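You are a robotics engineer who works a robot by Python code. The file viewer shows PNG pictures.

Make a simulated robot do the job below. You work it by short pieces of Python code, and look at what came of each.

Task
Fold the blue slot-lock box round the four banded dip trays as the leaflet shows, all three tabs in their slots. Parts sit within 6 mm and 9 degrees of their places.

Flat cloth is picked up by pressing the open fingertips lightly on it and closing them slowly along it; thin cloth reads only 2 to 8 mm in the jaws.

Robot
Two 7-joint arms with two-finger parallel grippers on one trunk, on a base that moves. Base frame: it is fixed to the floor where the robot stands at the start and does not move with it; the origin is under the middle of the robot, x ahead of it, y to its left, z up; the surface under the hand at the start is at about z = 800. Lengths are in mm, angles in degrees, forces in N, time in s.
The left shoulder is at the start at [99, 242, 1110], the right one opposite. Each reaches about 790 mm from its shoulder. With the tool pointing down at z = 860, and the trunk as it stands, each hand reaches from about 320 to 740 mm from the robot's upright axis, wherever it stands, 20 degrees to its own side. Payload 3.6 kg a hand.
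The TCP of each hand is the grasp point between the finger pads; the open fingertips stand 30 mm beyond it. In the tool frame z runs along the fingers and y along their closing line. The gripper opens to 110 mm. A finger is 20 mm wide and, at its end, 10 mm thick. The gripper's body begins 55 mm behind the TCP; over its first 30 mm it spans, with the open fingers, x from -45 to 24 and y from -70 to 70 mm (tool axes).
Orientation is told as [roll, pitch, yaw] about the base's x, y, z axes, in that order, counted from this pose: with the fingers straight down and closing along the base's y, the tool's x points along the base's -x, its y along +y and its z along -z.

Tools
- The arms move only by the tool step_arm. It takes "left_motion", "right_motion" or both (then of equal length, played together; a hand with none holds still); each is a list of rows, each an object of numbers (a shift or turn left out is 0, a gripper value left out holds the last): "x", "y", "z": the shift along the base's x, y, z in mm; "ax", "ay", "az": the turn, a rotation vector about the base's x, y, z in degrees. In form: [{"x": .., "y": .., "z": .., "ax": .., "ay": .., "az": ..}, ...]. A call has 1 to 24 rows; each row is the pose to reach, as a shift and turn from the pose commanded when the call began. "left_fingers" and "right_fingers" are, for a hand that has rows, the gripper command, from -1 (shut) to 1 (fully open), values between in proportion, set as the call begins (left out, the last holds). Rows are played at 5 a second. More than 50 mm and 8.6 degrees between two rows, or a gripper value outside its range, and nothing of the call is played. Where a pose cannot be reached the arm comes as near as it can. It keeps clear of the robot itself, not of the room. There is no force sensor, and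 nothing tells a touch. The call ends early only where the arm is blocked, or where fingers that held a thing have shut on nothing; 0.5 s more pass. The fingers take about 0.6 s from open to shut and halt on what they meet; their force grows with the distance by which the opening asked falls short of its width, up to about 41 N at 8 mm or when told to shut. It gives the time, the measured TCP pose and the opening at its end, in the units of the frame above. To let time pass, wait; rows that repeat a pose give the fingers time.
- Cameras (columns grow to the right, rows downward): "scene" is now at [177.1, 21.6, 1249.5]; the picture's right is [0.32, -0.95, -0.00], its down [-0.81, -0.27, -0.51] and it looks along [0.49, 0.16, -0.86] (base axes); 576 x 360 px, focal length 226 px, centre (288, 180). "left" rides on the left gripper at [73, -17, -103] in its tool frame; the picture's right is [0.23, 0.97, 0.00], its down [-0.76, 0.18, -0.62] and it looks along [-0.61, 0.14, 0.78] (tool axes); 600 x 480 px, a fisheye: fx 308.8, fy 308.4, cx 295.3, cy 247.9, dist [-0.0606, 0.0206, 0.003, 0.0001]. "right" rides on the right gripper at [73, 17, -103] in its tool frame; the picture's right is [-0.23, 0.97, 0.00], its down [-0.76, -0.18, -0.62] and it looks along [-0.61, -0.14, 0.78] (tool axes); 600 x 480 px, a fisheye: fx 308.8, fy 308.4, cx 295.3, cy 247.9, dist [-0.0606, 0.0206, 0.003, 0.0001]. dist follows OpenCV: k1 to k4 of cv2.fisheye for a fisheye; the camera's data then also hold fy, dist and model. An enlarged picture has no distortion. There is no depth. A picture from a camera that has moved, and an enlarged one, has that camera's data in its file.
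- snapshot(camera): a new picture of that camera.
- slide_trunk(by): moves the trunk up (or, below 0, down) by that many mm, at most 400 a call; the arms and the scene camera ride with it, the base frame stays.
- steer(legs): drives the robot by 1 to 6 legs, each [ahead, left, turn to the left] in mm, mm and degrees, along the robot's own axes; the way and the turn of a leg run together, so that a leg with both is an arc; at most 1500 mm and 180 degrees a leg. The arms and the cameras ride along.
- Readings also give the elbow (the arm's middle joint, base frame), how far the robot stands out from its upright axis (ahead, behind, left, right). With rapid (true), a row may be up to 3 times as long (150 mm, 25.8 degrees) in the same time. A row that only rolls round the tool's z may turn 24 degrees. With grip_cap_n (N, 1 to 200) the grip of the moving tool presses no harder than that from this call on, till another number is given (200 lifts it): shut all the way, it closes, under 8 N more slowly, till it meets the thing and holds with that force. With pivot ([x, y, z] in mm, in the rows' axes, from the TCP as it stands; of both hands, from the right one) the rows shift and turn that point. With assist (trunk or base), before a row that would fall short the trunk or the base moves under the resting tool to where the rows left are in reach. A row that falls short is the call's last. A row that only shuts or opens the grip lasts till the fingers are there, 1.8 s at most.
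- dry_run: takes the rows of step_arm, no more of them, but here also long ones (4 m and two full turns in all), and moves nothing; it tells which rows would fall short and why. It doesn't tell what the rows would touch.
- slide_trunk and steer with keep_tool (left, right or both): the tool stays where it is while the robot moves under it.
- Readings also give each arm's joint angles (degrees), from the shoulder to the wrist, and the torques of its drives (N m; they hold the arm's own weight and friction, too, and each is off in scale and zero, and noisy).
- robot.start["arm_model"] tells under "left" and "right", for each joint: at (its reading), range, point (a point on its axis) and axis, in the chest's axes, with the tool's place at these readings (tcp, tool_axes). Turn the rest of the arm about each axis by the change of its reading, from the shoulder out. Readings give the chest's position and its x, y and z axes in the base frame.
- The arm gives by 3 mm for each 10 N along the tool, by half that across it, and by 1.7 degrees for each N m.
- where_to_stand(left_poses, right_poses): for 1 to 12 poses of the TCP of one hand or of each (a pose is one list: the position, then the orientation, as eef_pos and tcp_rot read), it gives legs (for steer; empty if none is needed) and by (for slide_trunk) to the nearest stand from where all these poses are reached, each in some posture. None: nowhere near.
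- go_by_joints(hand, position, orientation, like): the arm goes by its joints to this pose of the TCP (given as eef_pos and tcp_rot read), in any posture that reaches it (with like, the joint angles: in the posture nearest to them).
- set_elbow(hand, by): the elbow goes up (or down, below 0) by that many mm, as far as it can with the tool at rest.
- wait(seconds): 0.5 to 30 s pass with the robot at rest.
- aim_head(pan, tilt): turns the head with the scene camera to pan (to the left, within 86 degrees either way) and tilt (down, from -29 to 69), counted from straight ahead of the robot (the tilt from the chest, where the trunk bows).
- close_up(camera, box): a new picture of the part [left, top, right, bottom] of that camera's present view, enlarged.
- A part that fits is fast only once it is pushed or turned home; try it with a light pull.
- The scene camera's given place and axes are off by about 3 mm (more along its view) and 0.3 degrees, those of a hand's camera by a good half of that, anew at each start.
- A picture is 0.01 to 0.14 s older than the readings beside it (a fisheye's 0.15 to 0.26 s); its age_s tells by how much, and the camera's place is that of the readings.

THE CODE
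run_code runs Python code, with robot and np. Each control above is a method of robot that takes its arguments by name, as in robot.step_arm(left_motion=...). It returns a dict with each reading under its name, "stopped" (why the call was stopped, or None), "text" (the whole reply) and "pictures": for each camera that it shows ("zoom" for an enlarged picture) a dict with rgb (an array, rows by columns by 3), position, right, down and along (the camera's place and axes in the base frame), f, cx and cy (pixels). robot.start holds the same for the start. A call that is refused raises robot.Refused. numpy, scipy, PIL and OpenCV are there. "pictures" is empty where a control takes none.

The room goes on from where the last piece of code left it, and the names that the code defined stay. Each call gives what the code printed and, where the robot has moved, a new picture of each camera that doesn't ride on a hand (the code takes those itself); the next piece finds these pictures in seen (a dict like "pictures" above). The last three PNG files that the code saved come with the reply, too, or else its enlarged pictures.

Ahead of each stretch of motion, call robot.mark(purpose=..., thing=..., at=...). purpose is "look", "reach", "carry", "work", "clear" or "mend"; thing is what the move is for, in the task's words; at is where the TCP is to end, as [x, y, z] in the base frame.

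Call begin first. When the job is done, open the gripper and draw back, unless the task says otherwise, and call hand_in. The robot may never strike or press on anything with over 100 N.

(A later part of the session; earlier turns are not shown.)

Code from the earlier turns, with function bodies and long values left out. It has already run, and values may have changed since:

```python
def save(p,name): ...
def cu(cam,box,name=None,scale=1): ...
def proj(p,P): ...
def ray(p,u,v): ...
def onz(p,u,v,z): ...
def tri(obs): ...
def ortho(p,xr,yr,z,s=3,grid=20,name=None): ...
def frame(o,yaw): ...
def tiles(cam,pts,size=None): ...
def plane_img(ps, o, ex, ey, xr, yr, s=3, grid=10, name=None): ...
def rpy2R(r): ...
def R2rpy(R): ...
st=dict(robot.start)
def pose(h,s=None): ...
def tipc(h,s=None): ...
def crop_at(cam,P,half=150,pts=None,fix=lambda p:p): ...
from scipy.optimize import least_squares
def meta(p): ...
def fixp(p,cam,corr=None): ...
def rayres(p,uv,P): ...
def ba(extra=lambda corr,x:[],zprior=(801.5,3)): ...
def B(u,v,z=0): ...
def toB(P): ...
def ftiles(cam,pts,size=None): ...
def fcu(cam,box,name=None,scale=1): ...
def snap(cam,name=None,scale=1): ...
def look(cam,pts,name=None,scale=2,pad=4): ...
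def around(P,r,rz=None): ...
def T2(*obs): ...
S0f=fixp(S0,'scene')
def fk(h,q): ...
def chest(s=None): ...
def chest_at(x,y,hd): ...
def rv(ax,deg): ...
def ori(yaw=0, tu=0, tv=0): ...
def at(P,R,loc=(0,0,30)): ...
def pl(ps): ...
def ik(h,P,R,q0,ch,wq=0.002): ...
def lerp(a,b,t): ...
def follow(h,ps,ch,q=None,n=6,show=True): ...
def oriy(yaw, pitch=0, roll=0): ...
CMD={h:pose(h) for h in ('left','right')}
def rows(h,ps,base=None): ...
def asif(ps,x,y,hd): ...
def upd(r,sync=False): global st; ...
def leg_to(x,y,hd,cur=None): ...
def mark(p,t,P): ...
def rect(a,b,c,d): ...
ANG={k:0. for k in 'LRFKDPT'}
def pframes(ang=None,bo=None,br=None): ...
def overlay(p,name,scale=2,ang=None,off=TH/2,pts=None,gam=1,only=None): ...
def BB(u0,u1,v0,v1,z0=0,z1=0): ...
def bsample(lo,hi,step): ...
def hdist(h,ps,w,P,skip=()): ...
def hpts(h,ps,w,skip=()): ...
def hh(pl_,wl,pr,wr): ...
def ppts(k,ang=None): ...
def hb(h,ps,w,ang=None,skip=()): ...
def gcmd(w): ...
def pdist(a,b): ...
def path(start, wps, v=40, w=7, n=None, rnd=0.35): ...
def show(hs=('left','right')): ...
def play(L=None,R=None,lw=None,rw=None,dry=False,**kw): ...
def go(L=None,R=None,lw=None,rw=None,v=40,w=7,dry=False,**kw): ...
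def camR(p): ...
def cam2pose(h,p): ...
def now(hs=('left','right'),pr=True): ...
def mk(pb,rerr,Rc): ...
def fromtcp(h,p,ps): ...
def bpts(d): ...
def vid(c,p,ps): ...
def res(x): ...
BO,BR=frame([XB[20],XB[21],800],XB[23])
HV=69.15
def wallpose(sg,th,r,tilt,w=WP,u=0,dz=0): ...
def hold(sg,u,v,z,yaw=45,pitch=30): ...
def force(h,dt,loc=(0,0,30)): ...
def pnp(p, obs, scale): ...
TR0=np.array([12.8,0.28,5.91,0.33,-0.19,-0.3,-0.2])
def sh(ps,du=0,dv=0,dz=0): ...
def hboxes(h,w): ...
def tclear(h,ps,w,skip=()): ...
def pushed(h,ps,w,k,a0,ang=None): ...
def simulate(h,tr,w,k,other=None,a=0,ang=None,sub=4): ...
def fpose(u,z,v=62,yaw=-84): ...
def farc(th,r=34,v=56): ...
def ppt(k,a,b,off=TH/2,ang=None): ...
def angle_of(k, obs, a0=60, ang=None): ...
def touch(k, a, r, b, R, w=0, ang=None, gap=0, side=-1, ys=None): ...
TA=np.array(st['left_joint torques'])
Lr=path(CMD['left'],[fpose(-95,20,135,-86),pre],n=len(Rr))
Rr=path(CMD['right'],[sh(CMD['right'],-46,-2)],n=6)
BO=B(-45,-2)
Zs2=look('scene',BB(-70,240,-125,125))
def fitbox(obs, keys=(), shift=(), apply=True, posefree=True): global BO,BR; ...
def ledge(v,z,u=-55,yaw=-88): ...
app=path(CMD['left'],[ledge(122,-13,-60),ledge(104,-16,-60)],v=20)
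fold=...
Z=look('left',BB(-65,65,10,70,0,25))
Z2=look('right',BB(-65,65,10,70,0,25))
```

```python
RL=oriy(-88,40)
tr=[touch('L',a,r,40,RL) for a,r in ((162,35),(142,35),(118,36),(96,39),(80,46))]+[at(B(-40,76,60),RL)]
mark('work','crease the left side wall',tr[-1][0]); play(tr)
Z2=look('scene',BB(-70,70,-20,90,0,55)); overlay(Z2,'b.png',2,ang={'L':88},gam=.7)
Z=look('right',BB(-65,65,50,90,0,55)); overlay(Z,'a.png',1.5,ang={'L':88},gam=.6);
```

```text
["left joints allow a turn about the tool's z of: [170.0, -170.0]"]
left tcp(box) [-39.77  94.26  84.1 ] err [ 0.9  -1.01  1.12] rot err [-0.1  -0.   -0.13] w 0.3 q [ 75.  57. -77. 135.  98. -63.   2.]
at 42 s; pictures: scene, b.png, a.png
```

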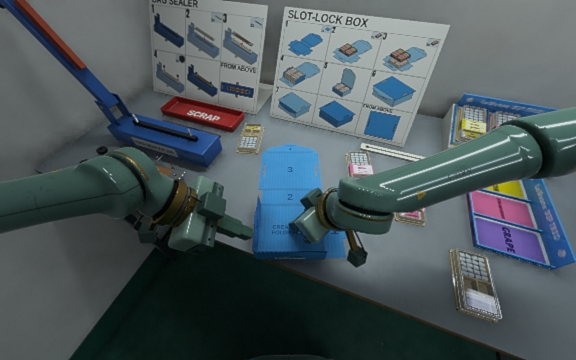

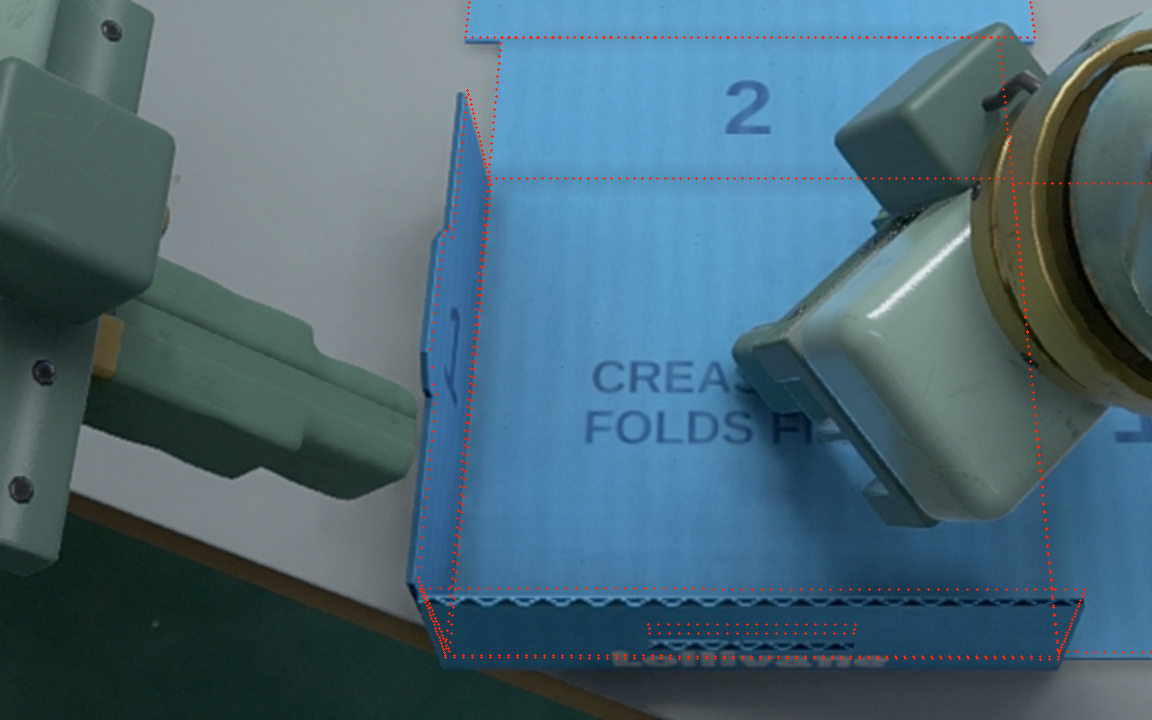

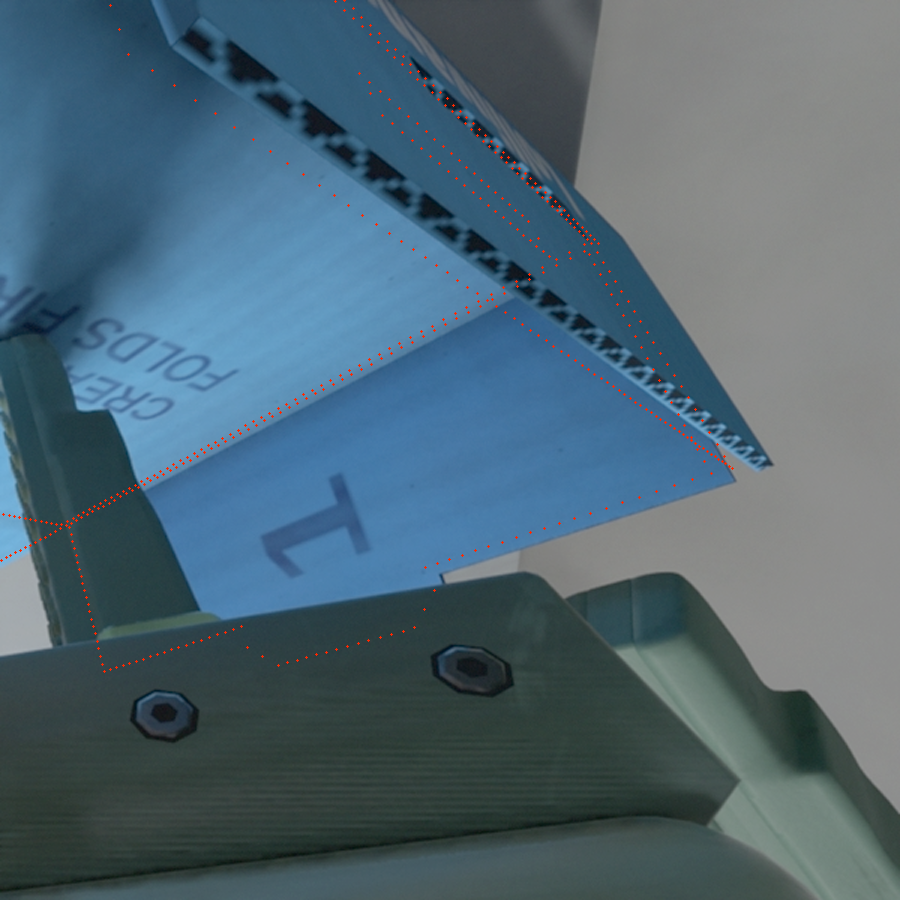

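```python
fitbox([(Z2,2,'L',(44.2,61.8,.75),(415,581)),(Z2,2,'L',(44.2,-61.8,.75),(463,93)),(Z2,2,'F',(44.6,HV,.75),(1083,598)),(Z2,2,'F',(44.6,-HV,.75),(424,597)),(Z2,2,'D',(0,79.1,.75),(465,40)),(Z2,2,'D',(0,-79.1,.75),(1034,41)),(Z2,2,'R',(0,-61.8,.75),(1059,658))],('L','F'))
def ltop(th,back=14,u=-41):
    return at(ppt('L',44.2,-u,.75,{'L':th}),RL,(10,0,30-back))
tr=[at(B(-41,62,58),RL),at(B(-41,48,45),RL),ltop(84),ltop(68),ltop(52)]+[touch('L',a,r,41,RL,side=1) for a,r in ((34,26),(18,24),(8,24),(4,24))]
for p,a in zip(tr,(88,88,84,68,52,34,18,8,4)): print(toB(p[0]).round(),hb('left',p,0,{'L':a}),tclear('left',p,0),hh(p,0,CMD['right'],40))
play(tr,dry=True)
```

```text
shift [-1.02 -0.02  0.  ] yaw 24.86 {'L': 86.9, 'F': 87.0} cam [] res mm [0.39 0.23 0.59 0.82 0.12 0.31 0.39]
[-42.  81.  81.] {'L': (8.6, 'f+')} 51.6 ((52.6, 'f+'), 'body')
[-42.  67.  68.] {'L': (8.4, 'f+'), 'F': (13.9, 'F-')} 38.6 ((48.7, 'f+'), 'body')
[-41.  76.  63.] {'L': (1.5, 'f+'), 'F': (14.1, 'F-')} 34.1 ((58.0, 'f+'), 'body')
[-41.  88.  61.] {'L': (1.1, 'f+'), 'F': (14.7, 'f-')} 31.3 ((69.0, 'f+'), 'body')
[-41.  98.  55.] {'L': (0.6, 'f+')} 25.3 ((77.9, 'f+'), 'F+')
[-42. 104.  47.] {'L': (0.6, 'f+')} 17.3 ((82.7, 'f+'), 'F+')
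[-42. 109.  40.] {'L': (0.4, 'f+')} 10.2 ((86.5, 'f+'), 'F+')
[-42. 111.  35.] {'L': (0.7, 'f-')} 5.3 ((89.2, 'f+'), 'F+')
[-42. 112.  33.] {'L': (0.8, 'f+')} 3.2 ((90.1, 'f+'), 'F+')
9 rows; every row is in reach
at 42 s; pictures: scene
```

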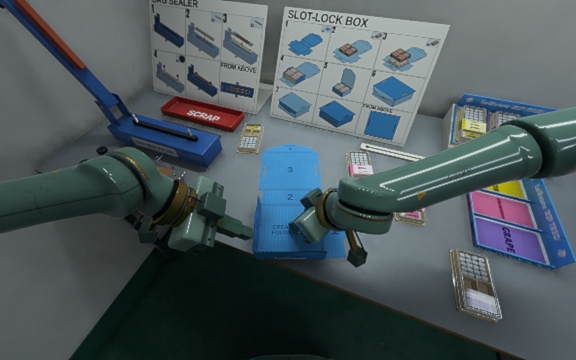

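```python
back=[tr[7],tr[6],tr[5],tr[4],tr[3],tr[2],at(B(-44,46,48),RL),at(B(-50,42,60),RL)]
mark('work','lay the left side wall open',tr[-1][0]); play(tr); print(force('left',st['left_joint torques']-TA))
Z2=look('scene',BB(-70,70,-20,125,0,55)); overlay(Z2,'a.png',2,ang={'L':4},gam=.7)
mark('clear','left side wall',back[-1][0]); play(back)
Z2=look('scene',BB(-70,70,-20,125,0,55)); overlay(Z2,'b.png',2,ang={'L':45},gam=.7);
```

```text
["left joints allow a turn about the tool's z of: [160.0, -180.0]"]
left tcp(box) [-41.02 113.34  33.1 ] err [0.64 1.48 0.49] rot err [-0.1  -0.   -0.13] w 0.3 q [ 67.  59. -79. 132.  93. -57.  -8.]
(array([-2.46,  0.28,  1.3 ]), array([-0.65,  1.16, -0.07, -0.86,  0.23,  0.17, -0.04]))
["left joints allow a turn about the tool's z of: [180.0, -160.0]"]
left tcp(box) [-50.51  62.41  82.7 ] err [ 0.15  1.14 -0.28] rot err [-0.1  -0.08 -0.07] w 0.3 q [ 75.  50. -78. 136.  92. -65.  12.]
at 46 s; pictures: scene, a.png, b.png
```

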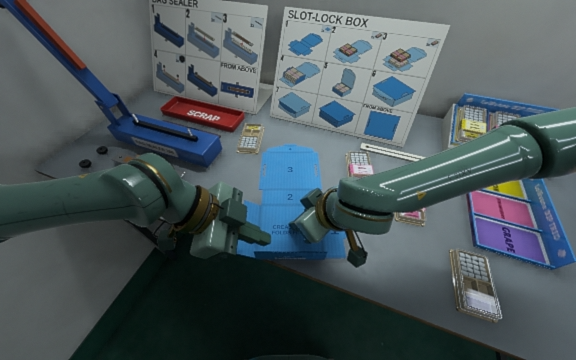

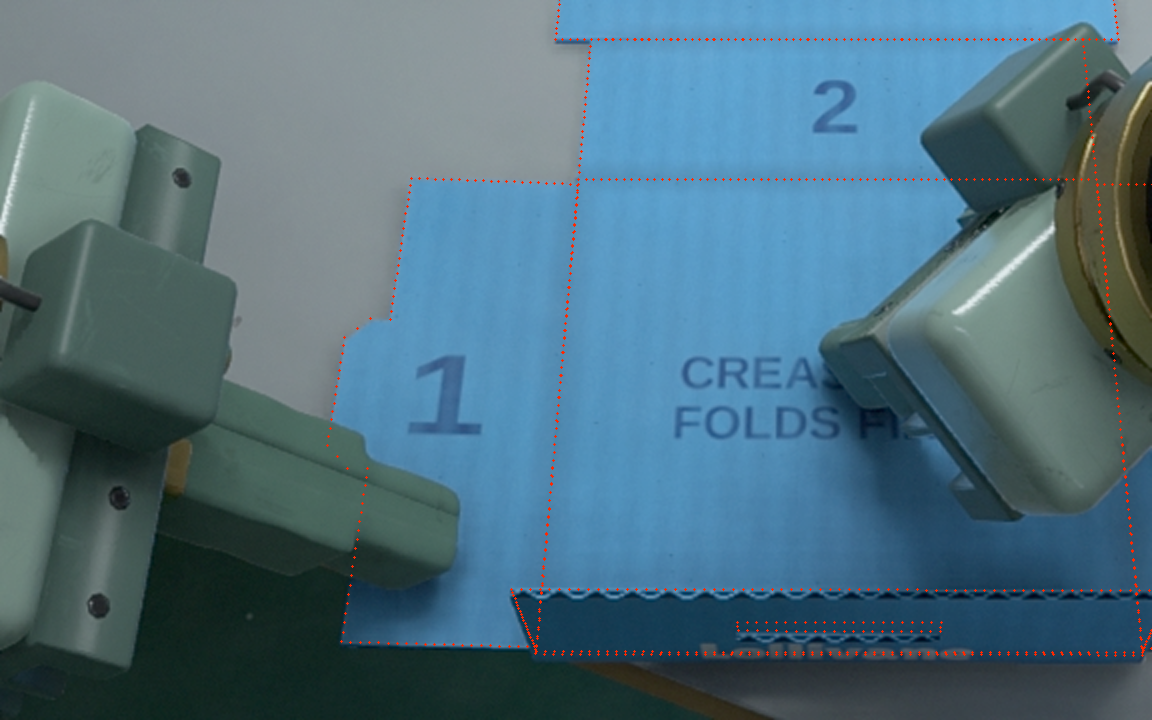

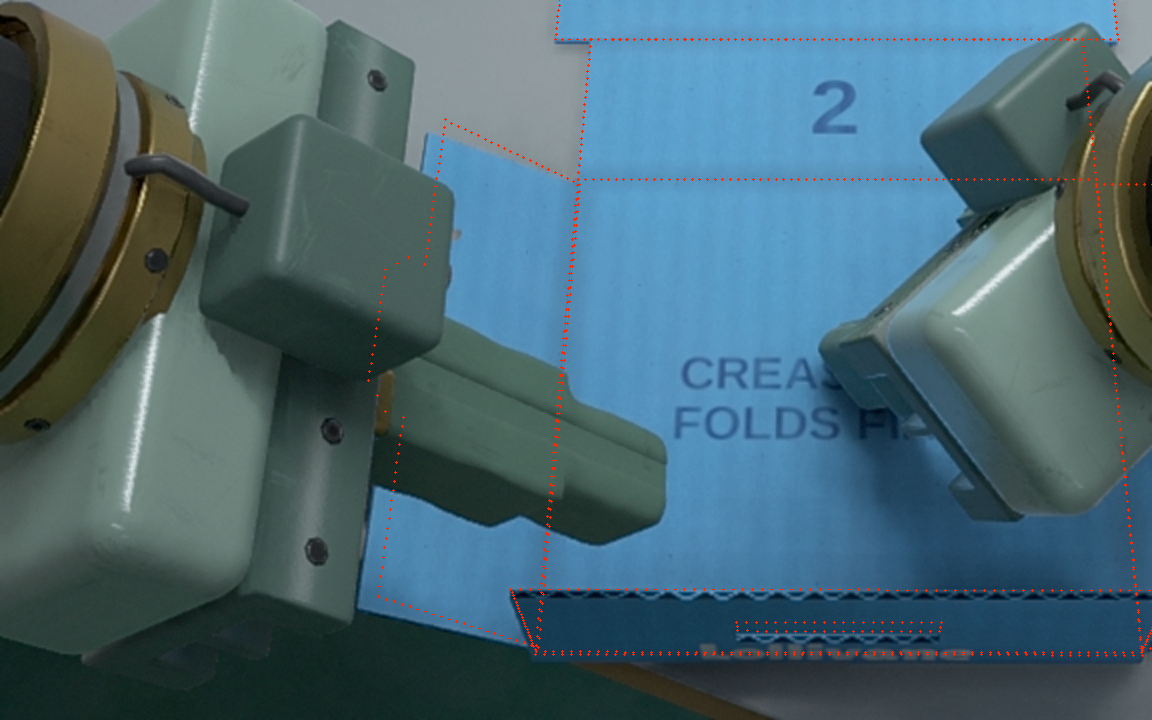

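```python
print(angle_of('L',[(Z2,2,(44.2,61.8,.75),(359,606)),(Z2,2,(44.2,-61.8,.75),(427,133))],30)); ANG['L']=34
app=path(CMD['left'],[ledge(100,62,-50),ledge(122,30,-52),ledge(110,17,-52)],v=30)
up=[ledge(101,17,-52),ledge(95,25,-50)]+[touch('L',a,r,45,RL) for a,r in ((62,30),(82,29),(93,28),(96,28))]
simulate('left',app+up,0,'L',(CMD['right'],40),a=34)
dn=[touch('L',a,r,45,RL) for a,r in ((88,28),(70,29),(55,30))]+[ledge(97,21,-46)]
play(app+up+dn,dry=True)
```

```text
(np.float64(34.3), 0.3)
[-51.  74.  82.] L 34 table 52.7 {'F': (9.2, 'f-')} ((46.5, 'f+'), 'body')
[-51. 101.  80.] L 34 table 50.9 {} ((71.3, 'f+'), 'body')
[-51. 126.  75.] L 34 table 46.0 {} ((97.0, 'f+'), 'body')
[-52. 143.  55.] L 34 table 27.0 {} ((119.8, 'f+'), 'body')
[-53. 143.  40.] L 34 table 13.6 {'L': (11.5, 'f-')} ((122.7, 'f+'), 'F+')
[-53. 137.  34.] L 34 table 7.6 {'L': (8.9, 'f-')} ((117.3, 'f+'), 'F+')
[-53. 128.  34.] L 34 table 5.2 {'L': (2.0, 'f-')} ((108.9, 'f+'), 'F+')
[-51. 122.  42.] L 46 table 12.1 {'L': (1.0, 'f-')} ((102.3, 'f+'), 'F+')
[-46. 112.  45.] L 63 table 15.9 {'L': (1.0, 'f-')} ((90.9, 'f+'), 'F+')
[-46. 101.  51.] L 83 table 21.8 {'L': (1.0, 'f-'), 'F': (11.6, 'f-')} ((81.9, 'f+'), 'F+')
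[-46.  95.  52.] L 94 table 22.7 {'L': (0.9, 'f-'), 'F': (10.3, 'f-')} ((76.1, 'f+'), 'F+')
[-46.  93.  52.] L 97 table 23.0 {'L': (0.9, 'f-'), 'F': (10.2, 'f-')} ((74.5, 'f+'), 'F+')
16 rows; every row is in reach
at 46 s; pictures: scene
```

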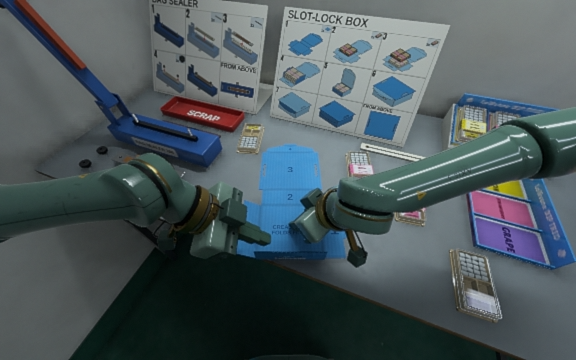

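```python
mark('work','raise the left side wall',up[-1][0]); play(app+up+dn[:3])
Z2=look('scene',BB(-70,70,-20,125,0,55)); overlay(Z2,'b.png',2,ang={'L':60},gam=.7);
```

```text
["left joints allow a turn about the tool's z of: [160.0, -170.0]"]
left tcp(box) [-46.37 114.16  42.4 ] err [-0.71 -0.18  0.2 ] rot err [-0.2  -0.01 -0.13] w 0.3 q [ 67.  60. -78. 134.  94. -58.  -6.]
at 50 s; pictures: scene, b.png
```

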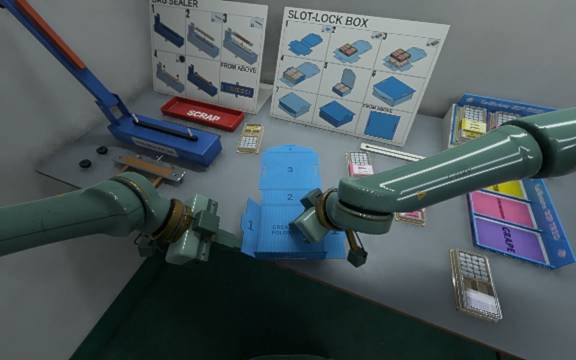

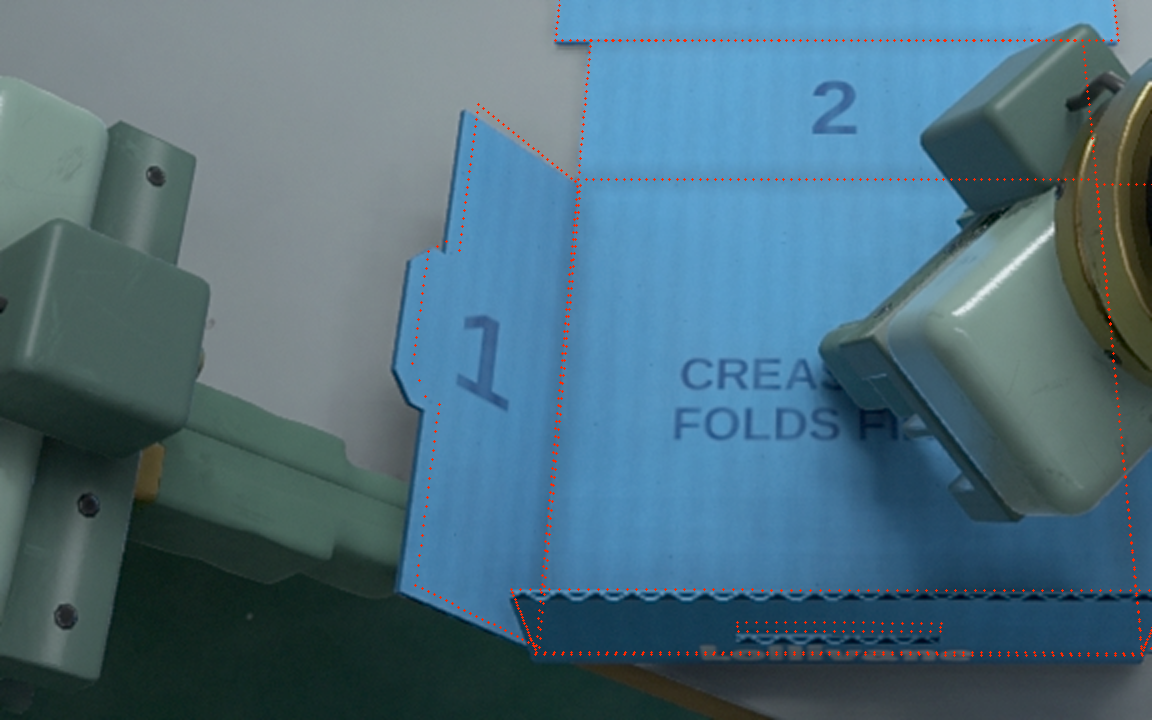

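```python
print(angle_of('L',[(Z2,2,(44.2,61.8,.75),(400,591)),(Z2,2,(44.2,-61.8,.75),(464,110))],50)); ANG['L']=55
RP=BR@rv([0,1,0],-3)@BR.T@oriy(-90,30)
pin=at(ppt('F',26,-38,0),RP)
above=sh(pin,-1.5,12,32)
tr=path(CMD['left'],[ledge(118,32,-48),ledge(108,66,-56),above],v=30)
for p in tr: print(toB(p[0]).round(),hb('left',p,24),tclear('left',p,24),hh(p,24,CMD['right'],40))
print(hb('left',pin,24),hh(pin,24,CMD['right'],40),tclear('left',pin,24))
play(tr+[pin,sh(pin,30,0,50),sh(pin,50,0,100)],dry=True)
```

```text
(np.float64(54.0), 0.2)
[-47. 126.  45.] {'L': (8.4, 'f-')} 15.2 ((101.8, 'f+'), 'F+')
[-51. 142.  57.] {} 27.3 ((118.5, 'f+'), 'body')
[-56. 134.  78.] {} 48.7 ((104.0, 'f+'), 'body')
[-60. 112.  83.] {} 53.5 ((82.4, 'f+'), 'body')
[-64.  89.  84.] {} 53.8 ((61.3, 'f+'), 'body')
[-66.  73.  84.] {'F': (13.7, 'f-')} 54.2 ((48.3, 'f+'), 'body')
[-68.  65.  85.] {'F': (14.5, 'f-')} 54.4 ((42.2, 'f+'), 'body')
{'F': (12.0, 'F+')} ((42.4, 'box'), 'up') 22.4
10 rows; every row is in reach
at 50 s; pictures: scene
```

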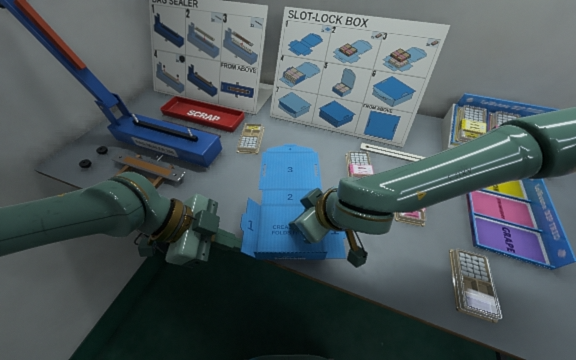

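```python
tr=path(CMD['left'],[ledge(118,32,-48),ledge(108,66,-56),above,pin],v=28)
mark('reach','front wall of the box',pin[0]); play(tr,lw=24)
play([pin],lw=0,grip_cap_n=25)
Z2=look('scene',BB(-70,70,-20,125,0,55)); overlay(Z2,'b.png',2,ang={'L':50},gam=.7)
Z=look('left',BB(-70,70,40,110,0,50)); overlay(Z,'a.png',1.5,ang={'L':50},gam=.7);
```

```text
["left joints allow a turn about the tool's z of: [190.0, -150.0]"]
left tcp(box) [-65.65  52.56  53.6 ] err [ 0.45 -0.44  0.94] rot err [ 0.06  0.23 -0.16] w 23.9 q [ 77.  43. -84. 137.  86. -77.  23.]
["left joints allow a turn about the tool's z of: [190.0, -150.0]"]
left tcp(box) [-66.72  53.83  53.  ] err [-0.62  0.83  0.34] rot err [0.36 0.31 0.09] w 1.0 q [ 77.  43. -85. 137.  86. -78.  24.]
at 53 s; pictures: scene, b.png, a.png
```

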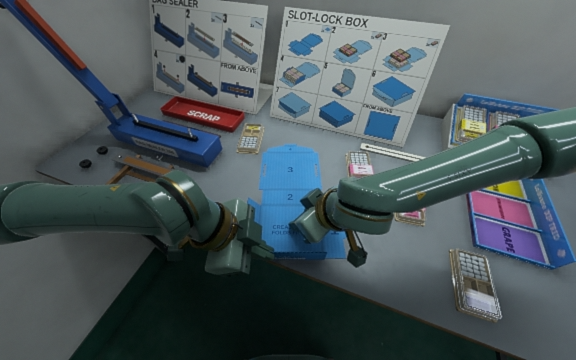

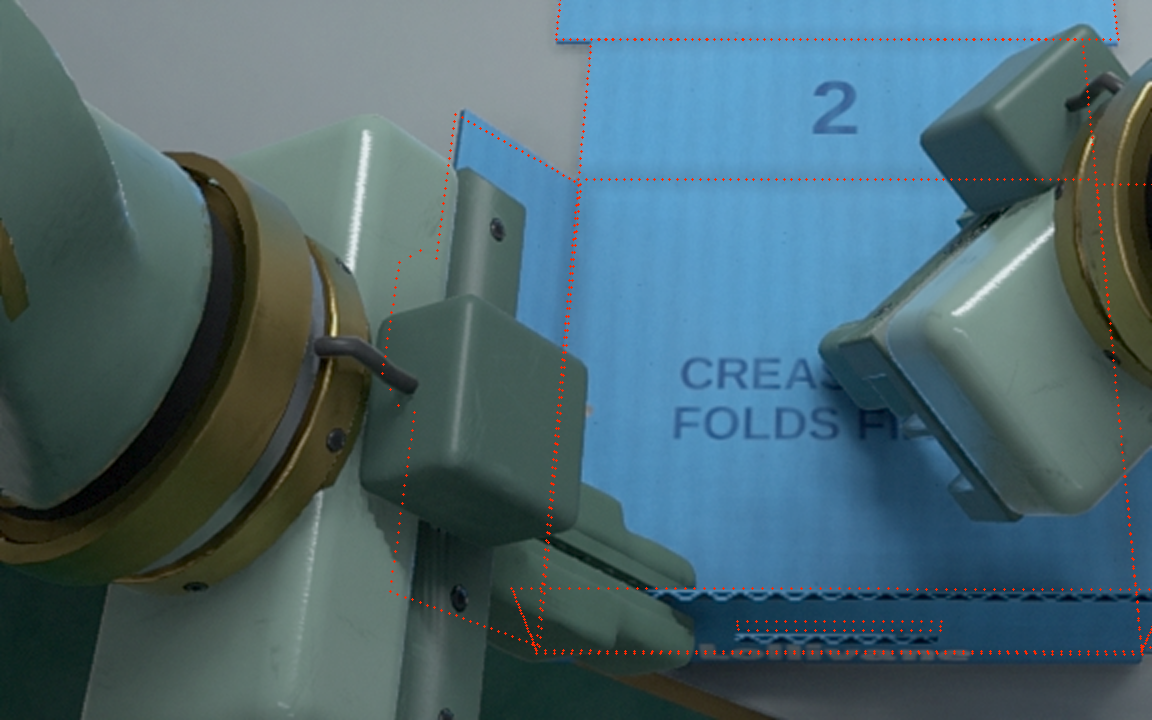

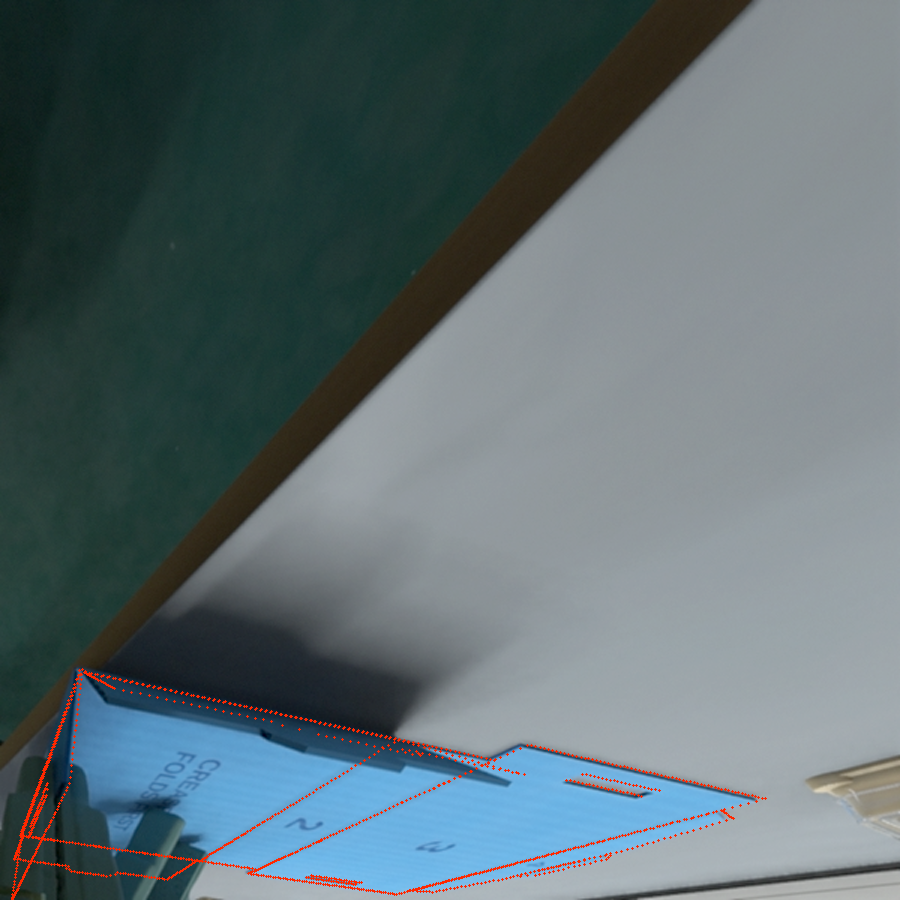

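```python
ANG['L']=54; WR=40
def rp(u,v,z,roll=50,yaw=0,w=None,x=0): return at(B(u,v,z),ori(yaw,0,-roll),(x,-(w or WR)/2,30))
c=CMD['right']; tgt=rp(-42,-124,14)
Rr=path(c,[sh(c,0,-8,30),rp(-35,-135,45),tgt],v=30)
n=len(Rr); Lr=[pin]*(n-4)+path(pin,[sh(pin,4,0,45)],n=4)
for p,l in zip(Rr,Lr): print(toB(p[0]).round(),hb('right',p,WR),tclear('right',p,WR),hh(l,1,p,WR),toB(l[0]).round())
play(Lr,Rr,dry=True)
```

```text
[ 14. -37.  41.] {'base': (8.9, 'f+')} 9.7 ((39.5, 'box'), 'up') [-66.  53.  53.]
[ 11. -47.  58.] {} 25.6 ((43.1, 'box'), 'up') [-66.  53.  53.]
[  6. -58.  61.] {} 25.2 ((55.4, 'box'), 'up') [-66.  53.  53.]
[  1. -69.  63.] {} 25.1 ((68.0, 'box'), 'body') [-66.  53.  53.]
[ -4. -80.  65.] {} 25.5 ((81.2, 'box'), 'body') [-66.  53.  53.]
[-10. -91.  68.] {} 26.2 ((89.8, 'f+'), 'f+') [-66.  53.  53.]
[ -15. -101.   70.] {} 27.5 ((98.7, 'f+'), 'f+') [-66.  53.  53.]
[ -20. -112.   72.] {} 29.2 ((108.5, 'f+'), 'f+') [-66.  53.  53.]
[ -25. -123.   75.] {} 31.4 ((119.0, 'f+'), 'f+') [-66.  53.  53.]
[ -30. -134.   77.] {} 34.1 ((127.2, 'f+'), 'f+') [-65.  53.  62.]
[ -36. -143.   75.] {} 32.5 ((131.5, 'f+'), 'f+') [-64.  53.  80.]
[ -40. -137.   57.] {} 15.0 ((124.7, 'f+'), 'f+') [-63.  53.  92.]
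[ -42. -134.   49.] {} 6.3 ((123.7, 'f+'), 'f+') [-62.  53.  98.]
13 rows; every row is in reach
at 53 s; pictures: scene
```

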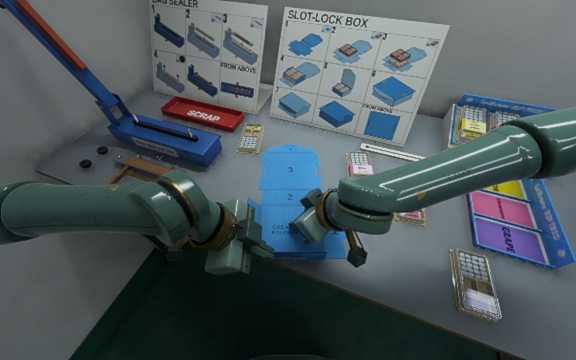

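```python
Lr=[pin]*(n-3)+path(pin,[sh(pin,2,0,29)],n=4)
mark('reach','right side wall of the box',tgt[0]); play(Lr,Rr)
Z2=look('scene',BB(-70,275,-125,125,0,55)); overlay(Z2,'b.png',2,gam=.7)
Z=snap('right'); overlay(Z,'a.png',2,gam=.7,only=[])
Z=look('left',BB(-70,275,-70,110,0,50)); overlay(Z,'c.png',1.5,gam=.7);
```

```text
["left joints allow a turn about the tool's z of: [190.0, -140.0]", "right joints allow a turn about the tool's z of: [340.0, -20.0]"]
left tcp(box) [-63.53  53.34  82.3 ] err [0.57 0.34 0.64] rot err [ 0.25 -0.13  0.14] w 1.0 q [ 81.  43. -83. 139.  91. -79.  26.]
right tcp(box) [ -43.78 -135.24   47.7 ] err [-1.78 -1.11 -0.9 ] rot err [-0.1   0.   -0.06] w 40.1 q [  87.   69. -103.  131.  -86.   36. -147.]
at 57 s; pictures: scene, b.png, a.png, c.png
```

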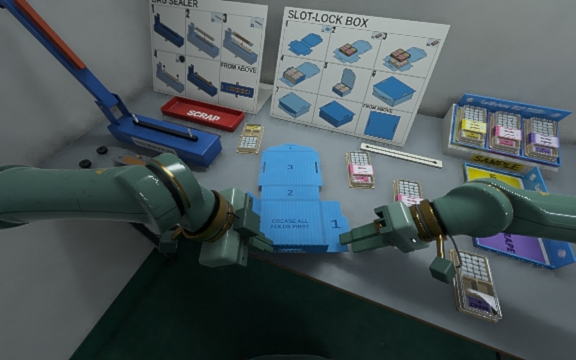

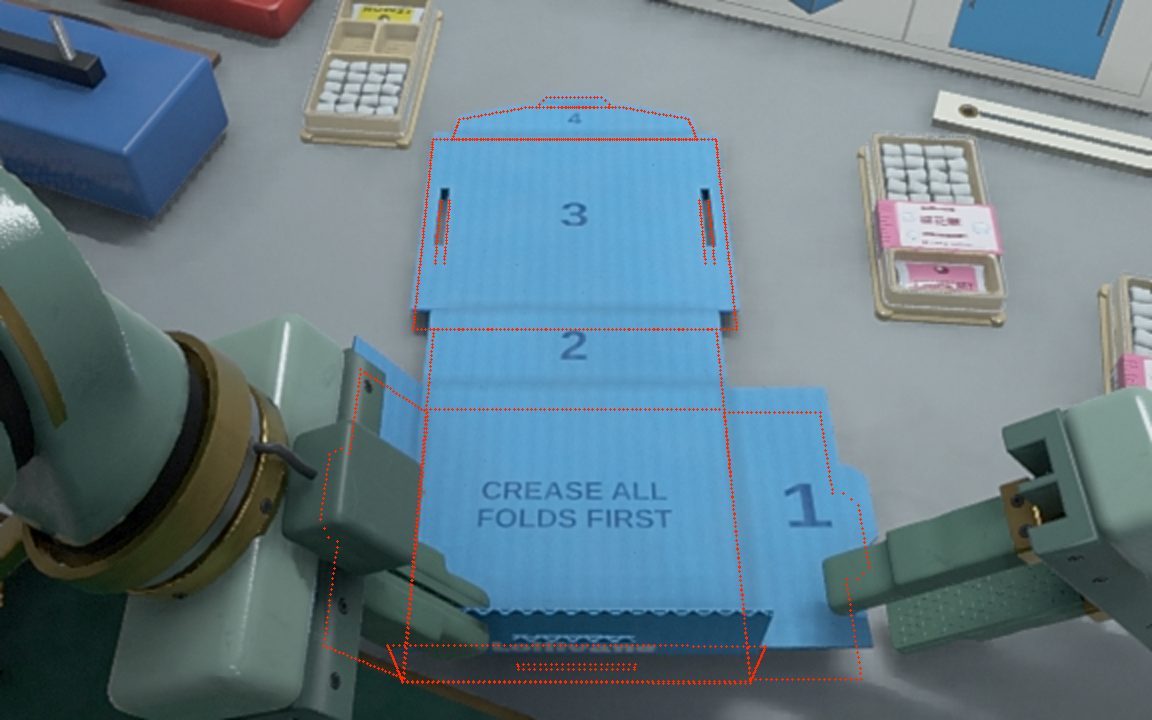

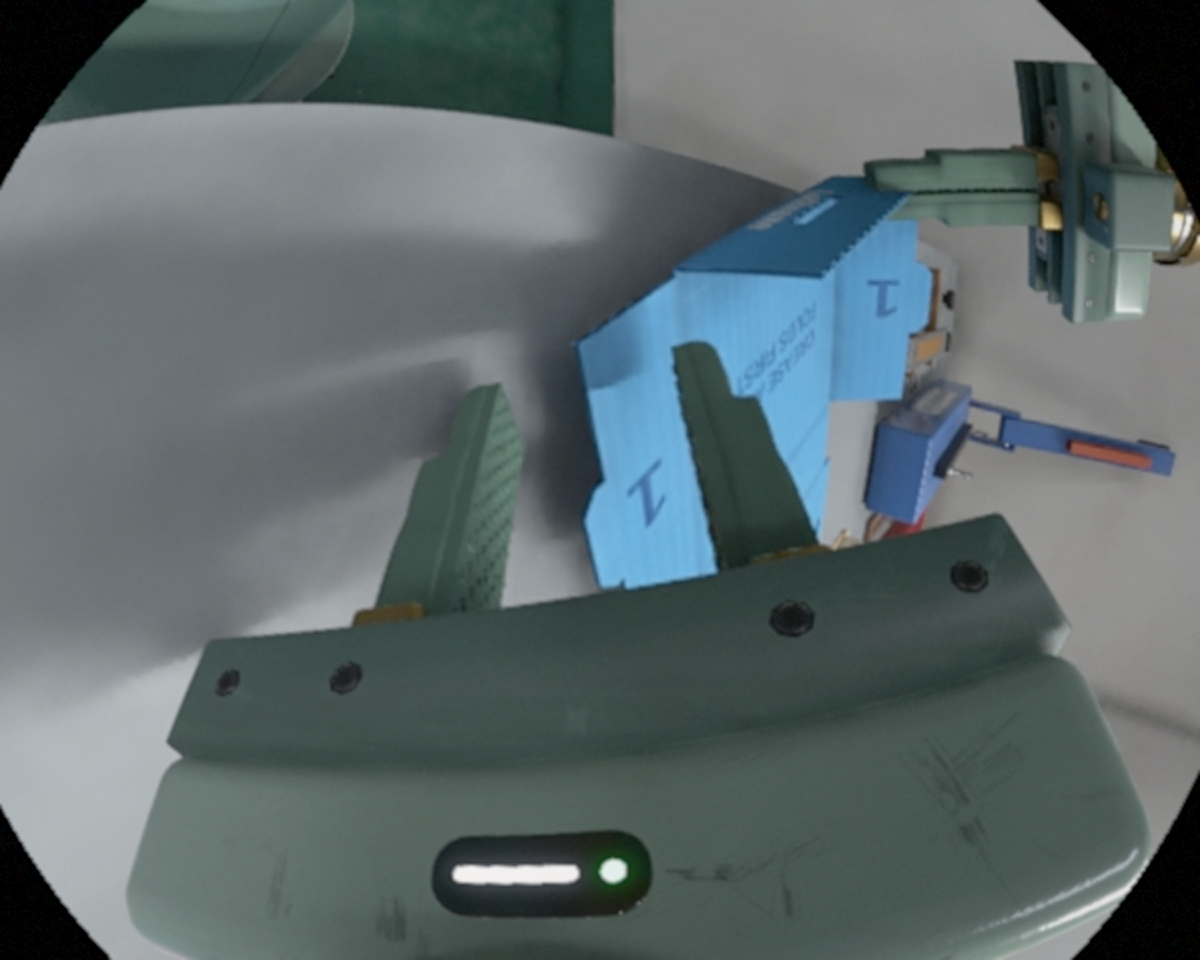

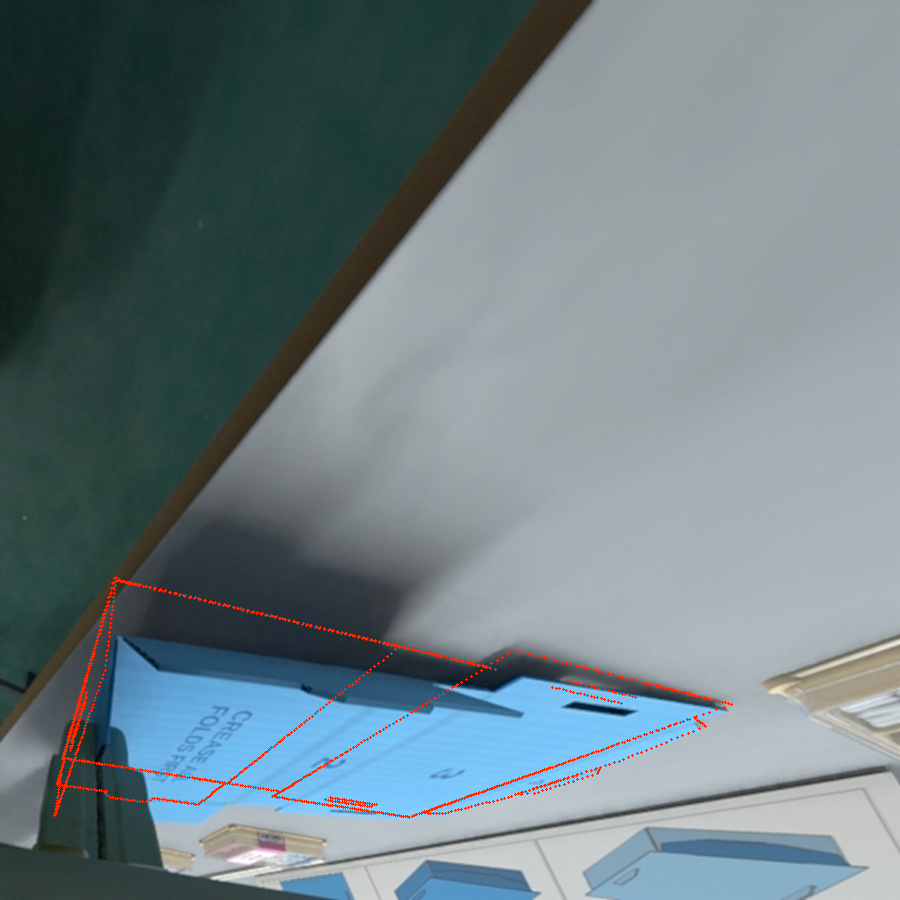

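```python
def rarc(th,r=32,z0=27.5,u=-42): t=np.radians(th); return rp(u,-HV-r*np.cos(t)-.75*np.sin(t),z0+r*np.sin(t)-.75*np.cos(t))
tr=[rp(-42,-114,13),rp(-42,-102,14),rp(-42,-101,21),rarc(8),rarc(30),rarc(50),rarc(64),rarc(69)]
mark('work','crease the right side wall',tr[-1][0]); play(tr); print(st['right_joint torques'])
Z=snap('right'); overlay(Z,'a.png',1.5,gam=.7,only=[])
tr=[rarc(58),rarc(38,34),rp(-42,-115,32),rp(-40,-140,26),rp(-36,-152,24)]
mark('clear','right side wall',tr[-1][0]); play(tr,rw=40); print(st['right_joint torques'])
Z=look('right',BB(-65,65,-115,-60,15,70)); overlay(Z,'b.png',1.5,gam=.7,only=[])
Z2=look('scene',BB(-70,110,-125,70,0,55)); overlay(Z2,'c.png',2,gam=.7,only=[]);
```

```text
Traceback (most recent call last):
  File "code66", line 4, in <module>
    mark('work','crease the right side wall',tr[-1][0]); play(tr); print(st['right_joint torques'])
                                                         ~~~~^^^^
  File "code23", line 58, in play
    r=upd(robot.step_arm(**a,**kw))
          ~~~~~~~~~~~~~~^^^^^^^^^^
Refused: row 1 steps farther than a row can; nothing moved
at 57 s; pictures: scene
```

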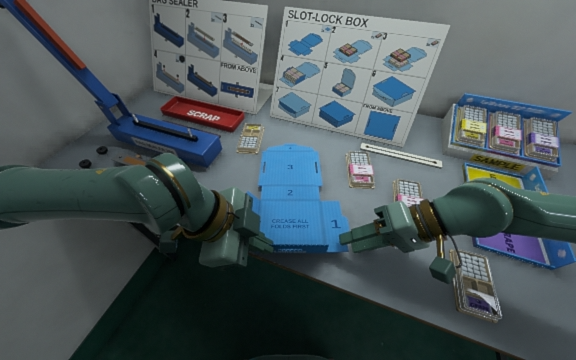

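```python
mark('work','crease the right side wall',tr[-1][0]); play(R=tr); T1=np.array(st['right_joint torques'])
Z=snap('right'); overlay(Z,'a.png',1.5,gam=.7,only=[])
tr=[rarc(58),rarc(38,34),rp(-42,-115,32),rp(-40,-140,26),rp(-36,-152,24)]
mark('clear','right side wall',tr[-1][0]); play(R=tr); print(T1,st['right_joint torques'])
Z=look('right',BB(-65,65,-115,-60,15,70)); overlay(Z,'b.png',1.5,gam=.7,only=[])
Z2=look('scene',BB(-70,110,-125,70,0,55)); overlay(Z2,'c.png',2,gam=.7,only=[]);
```

```text
["right joints allow a turn about the tool's z of: [300.0, -40.0]"]
right tcp(box) [-43.2  -93.07  91.  ] err [-1.2  -1.63 -0.71] rot err [-0.2   0.   -0.06] w 40.6 q [  94.   63. -102.  135.  -95.   37. -128.]
["right joints allow a turn about the tool's z of: [350.0, -10.0]"]
right tcp(box) [ -36.1  -163.37   57.1 ] err [-0.1  -1.25 -1.5 ] rot err [ 0.1  -0.   -0.16] w 40.3 q [  87.   74. -101.  129.  -78.   41. -158.]
[ 9.33  0.61  5.77  2.24  0.36 -0.88 -0.14] [8.26, 2.2, 4.97, 1.57, 0.38, -0.18, -0.11]
at 60 s; pictures: scene, a.png, b.png, c.png
```

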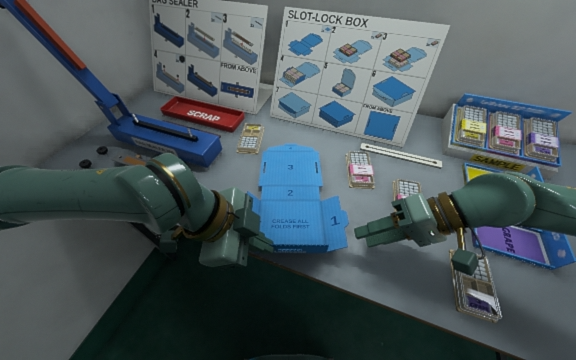

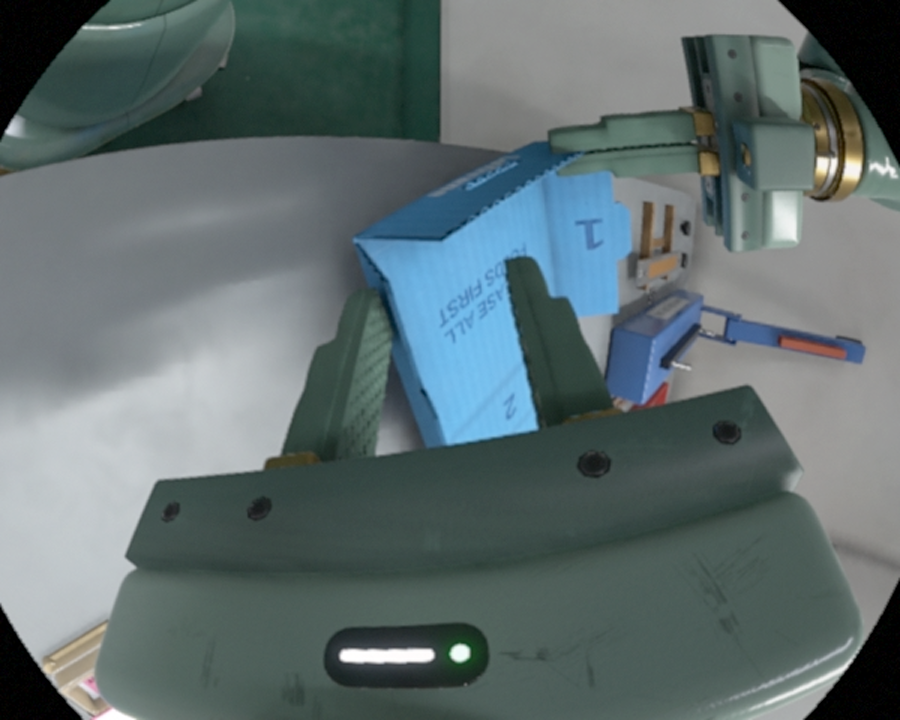

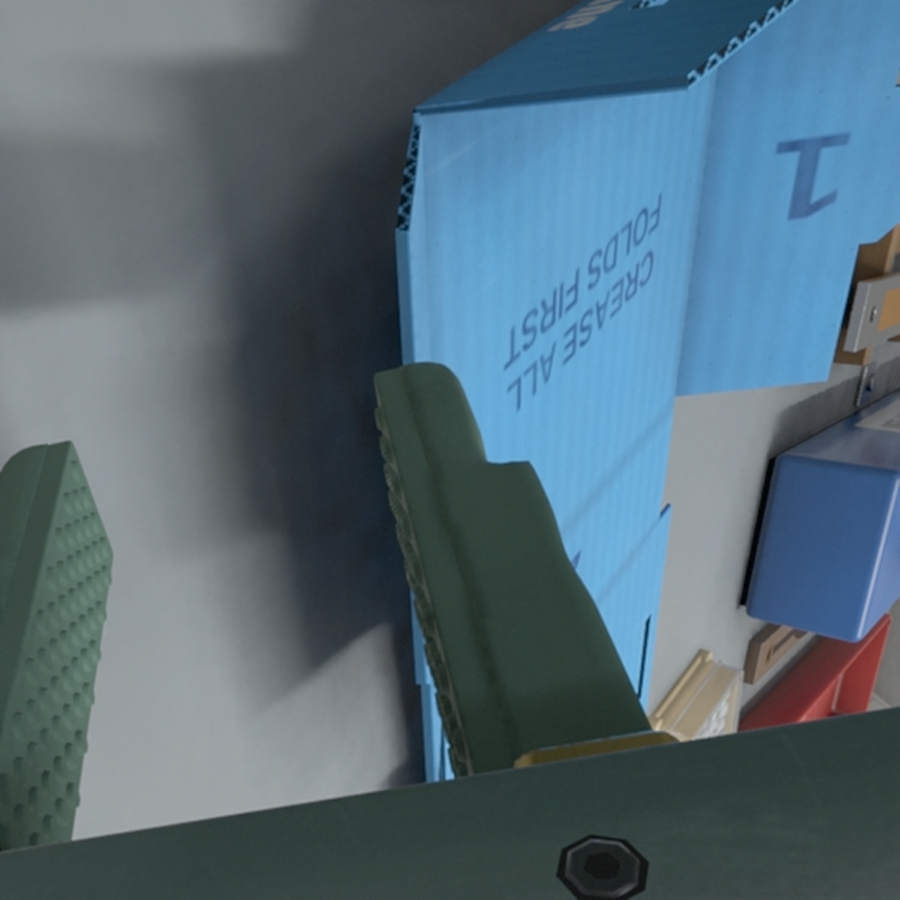

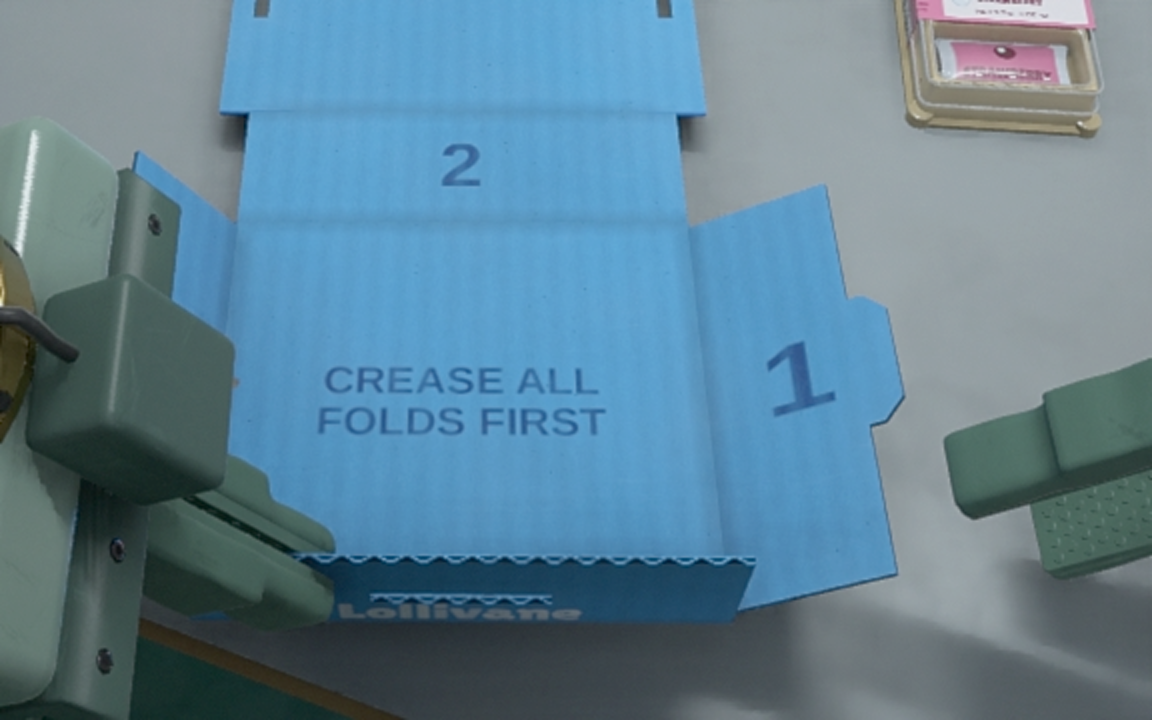

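```python
ANG['R']=37
S2=snap('scene')
print('sealer top corner',tri([(S0f,51,120),(S2,199,153)]), 'foot',onz(S2,205,168,800),onz(S2,221,151,800))
def obox(c,yaw,L,W,H):
    o_,R_=frame([c[0],c[1],800],yaw); return bsample([-L/2,-W/2,0],[L/2,W/2,H],6)@R_.T+o_
def traypose(band,yaw): return np.array(band[:2])+12.5*np.array([np.cos(np.radians(yaw)),np.sin(np.radians(yaw))])
OBS={'A':obox(traypose([548.3,337],20.65),20.65,120,64,22),'B':obox(traypose([498.5,209],10.6),10.6,120,64,22)}
overlay(look('scene',BB(-60,400,80,520,0,90)),'a.png',only=[]); ZZ=look('scene',BB(-60,400,80,520,0,90))
plane_img([S2],BO,BR[:,0],BR[:,1],(-150,450),(-480,480),1.5,20,'c.png');
```

```text
sealer top corner (array([402.36, 734.38, 837.68]), [6.3, 6.3]) foot [396.03 722.45 800.  ] [468.37 721.52 800.  ]
at 60 s; pictures: a.png, c.png
```

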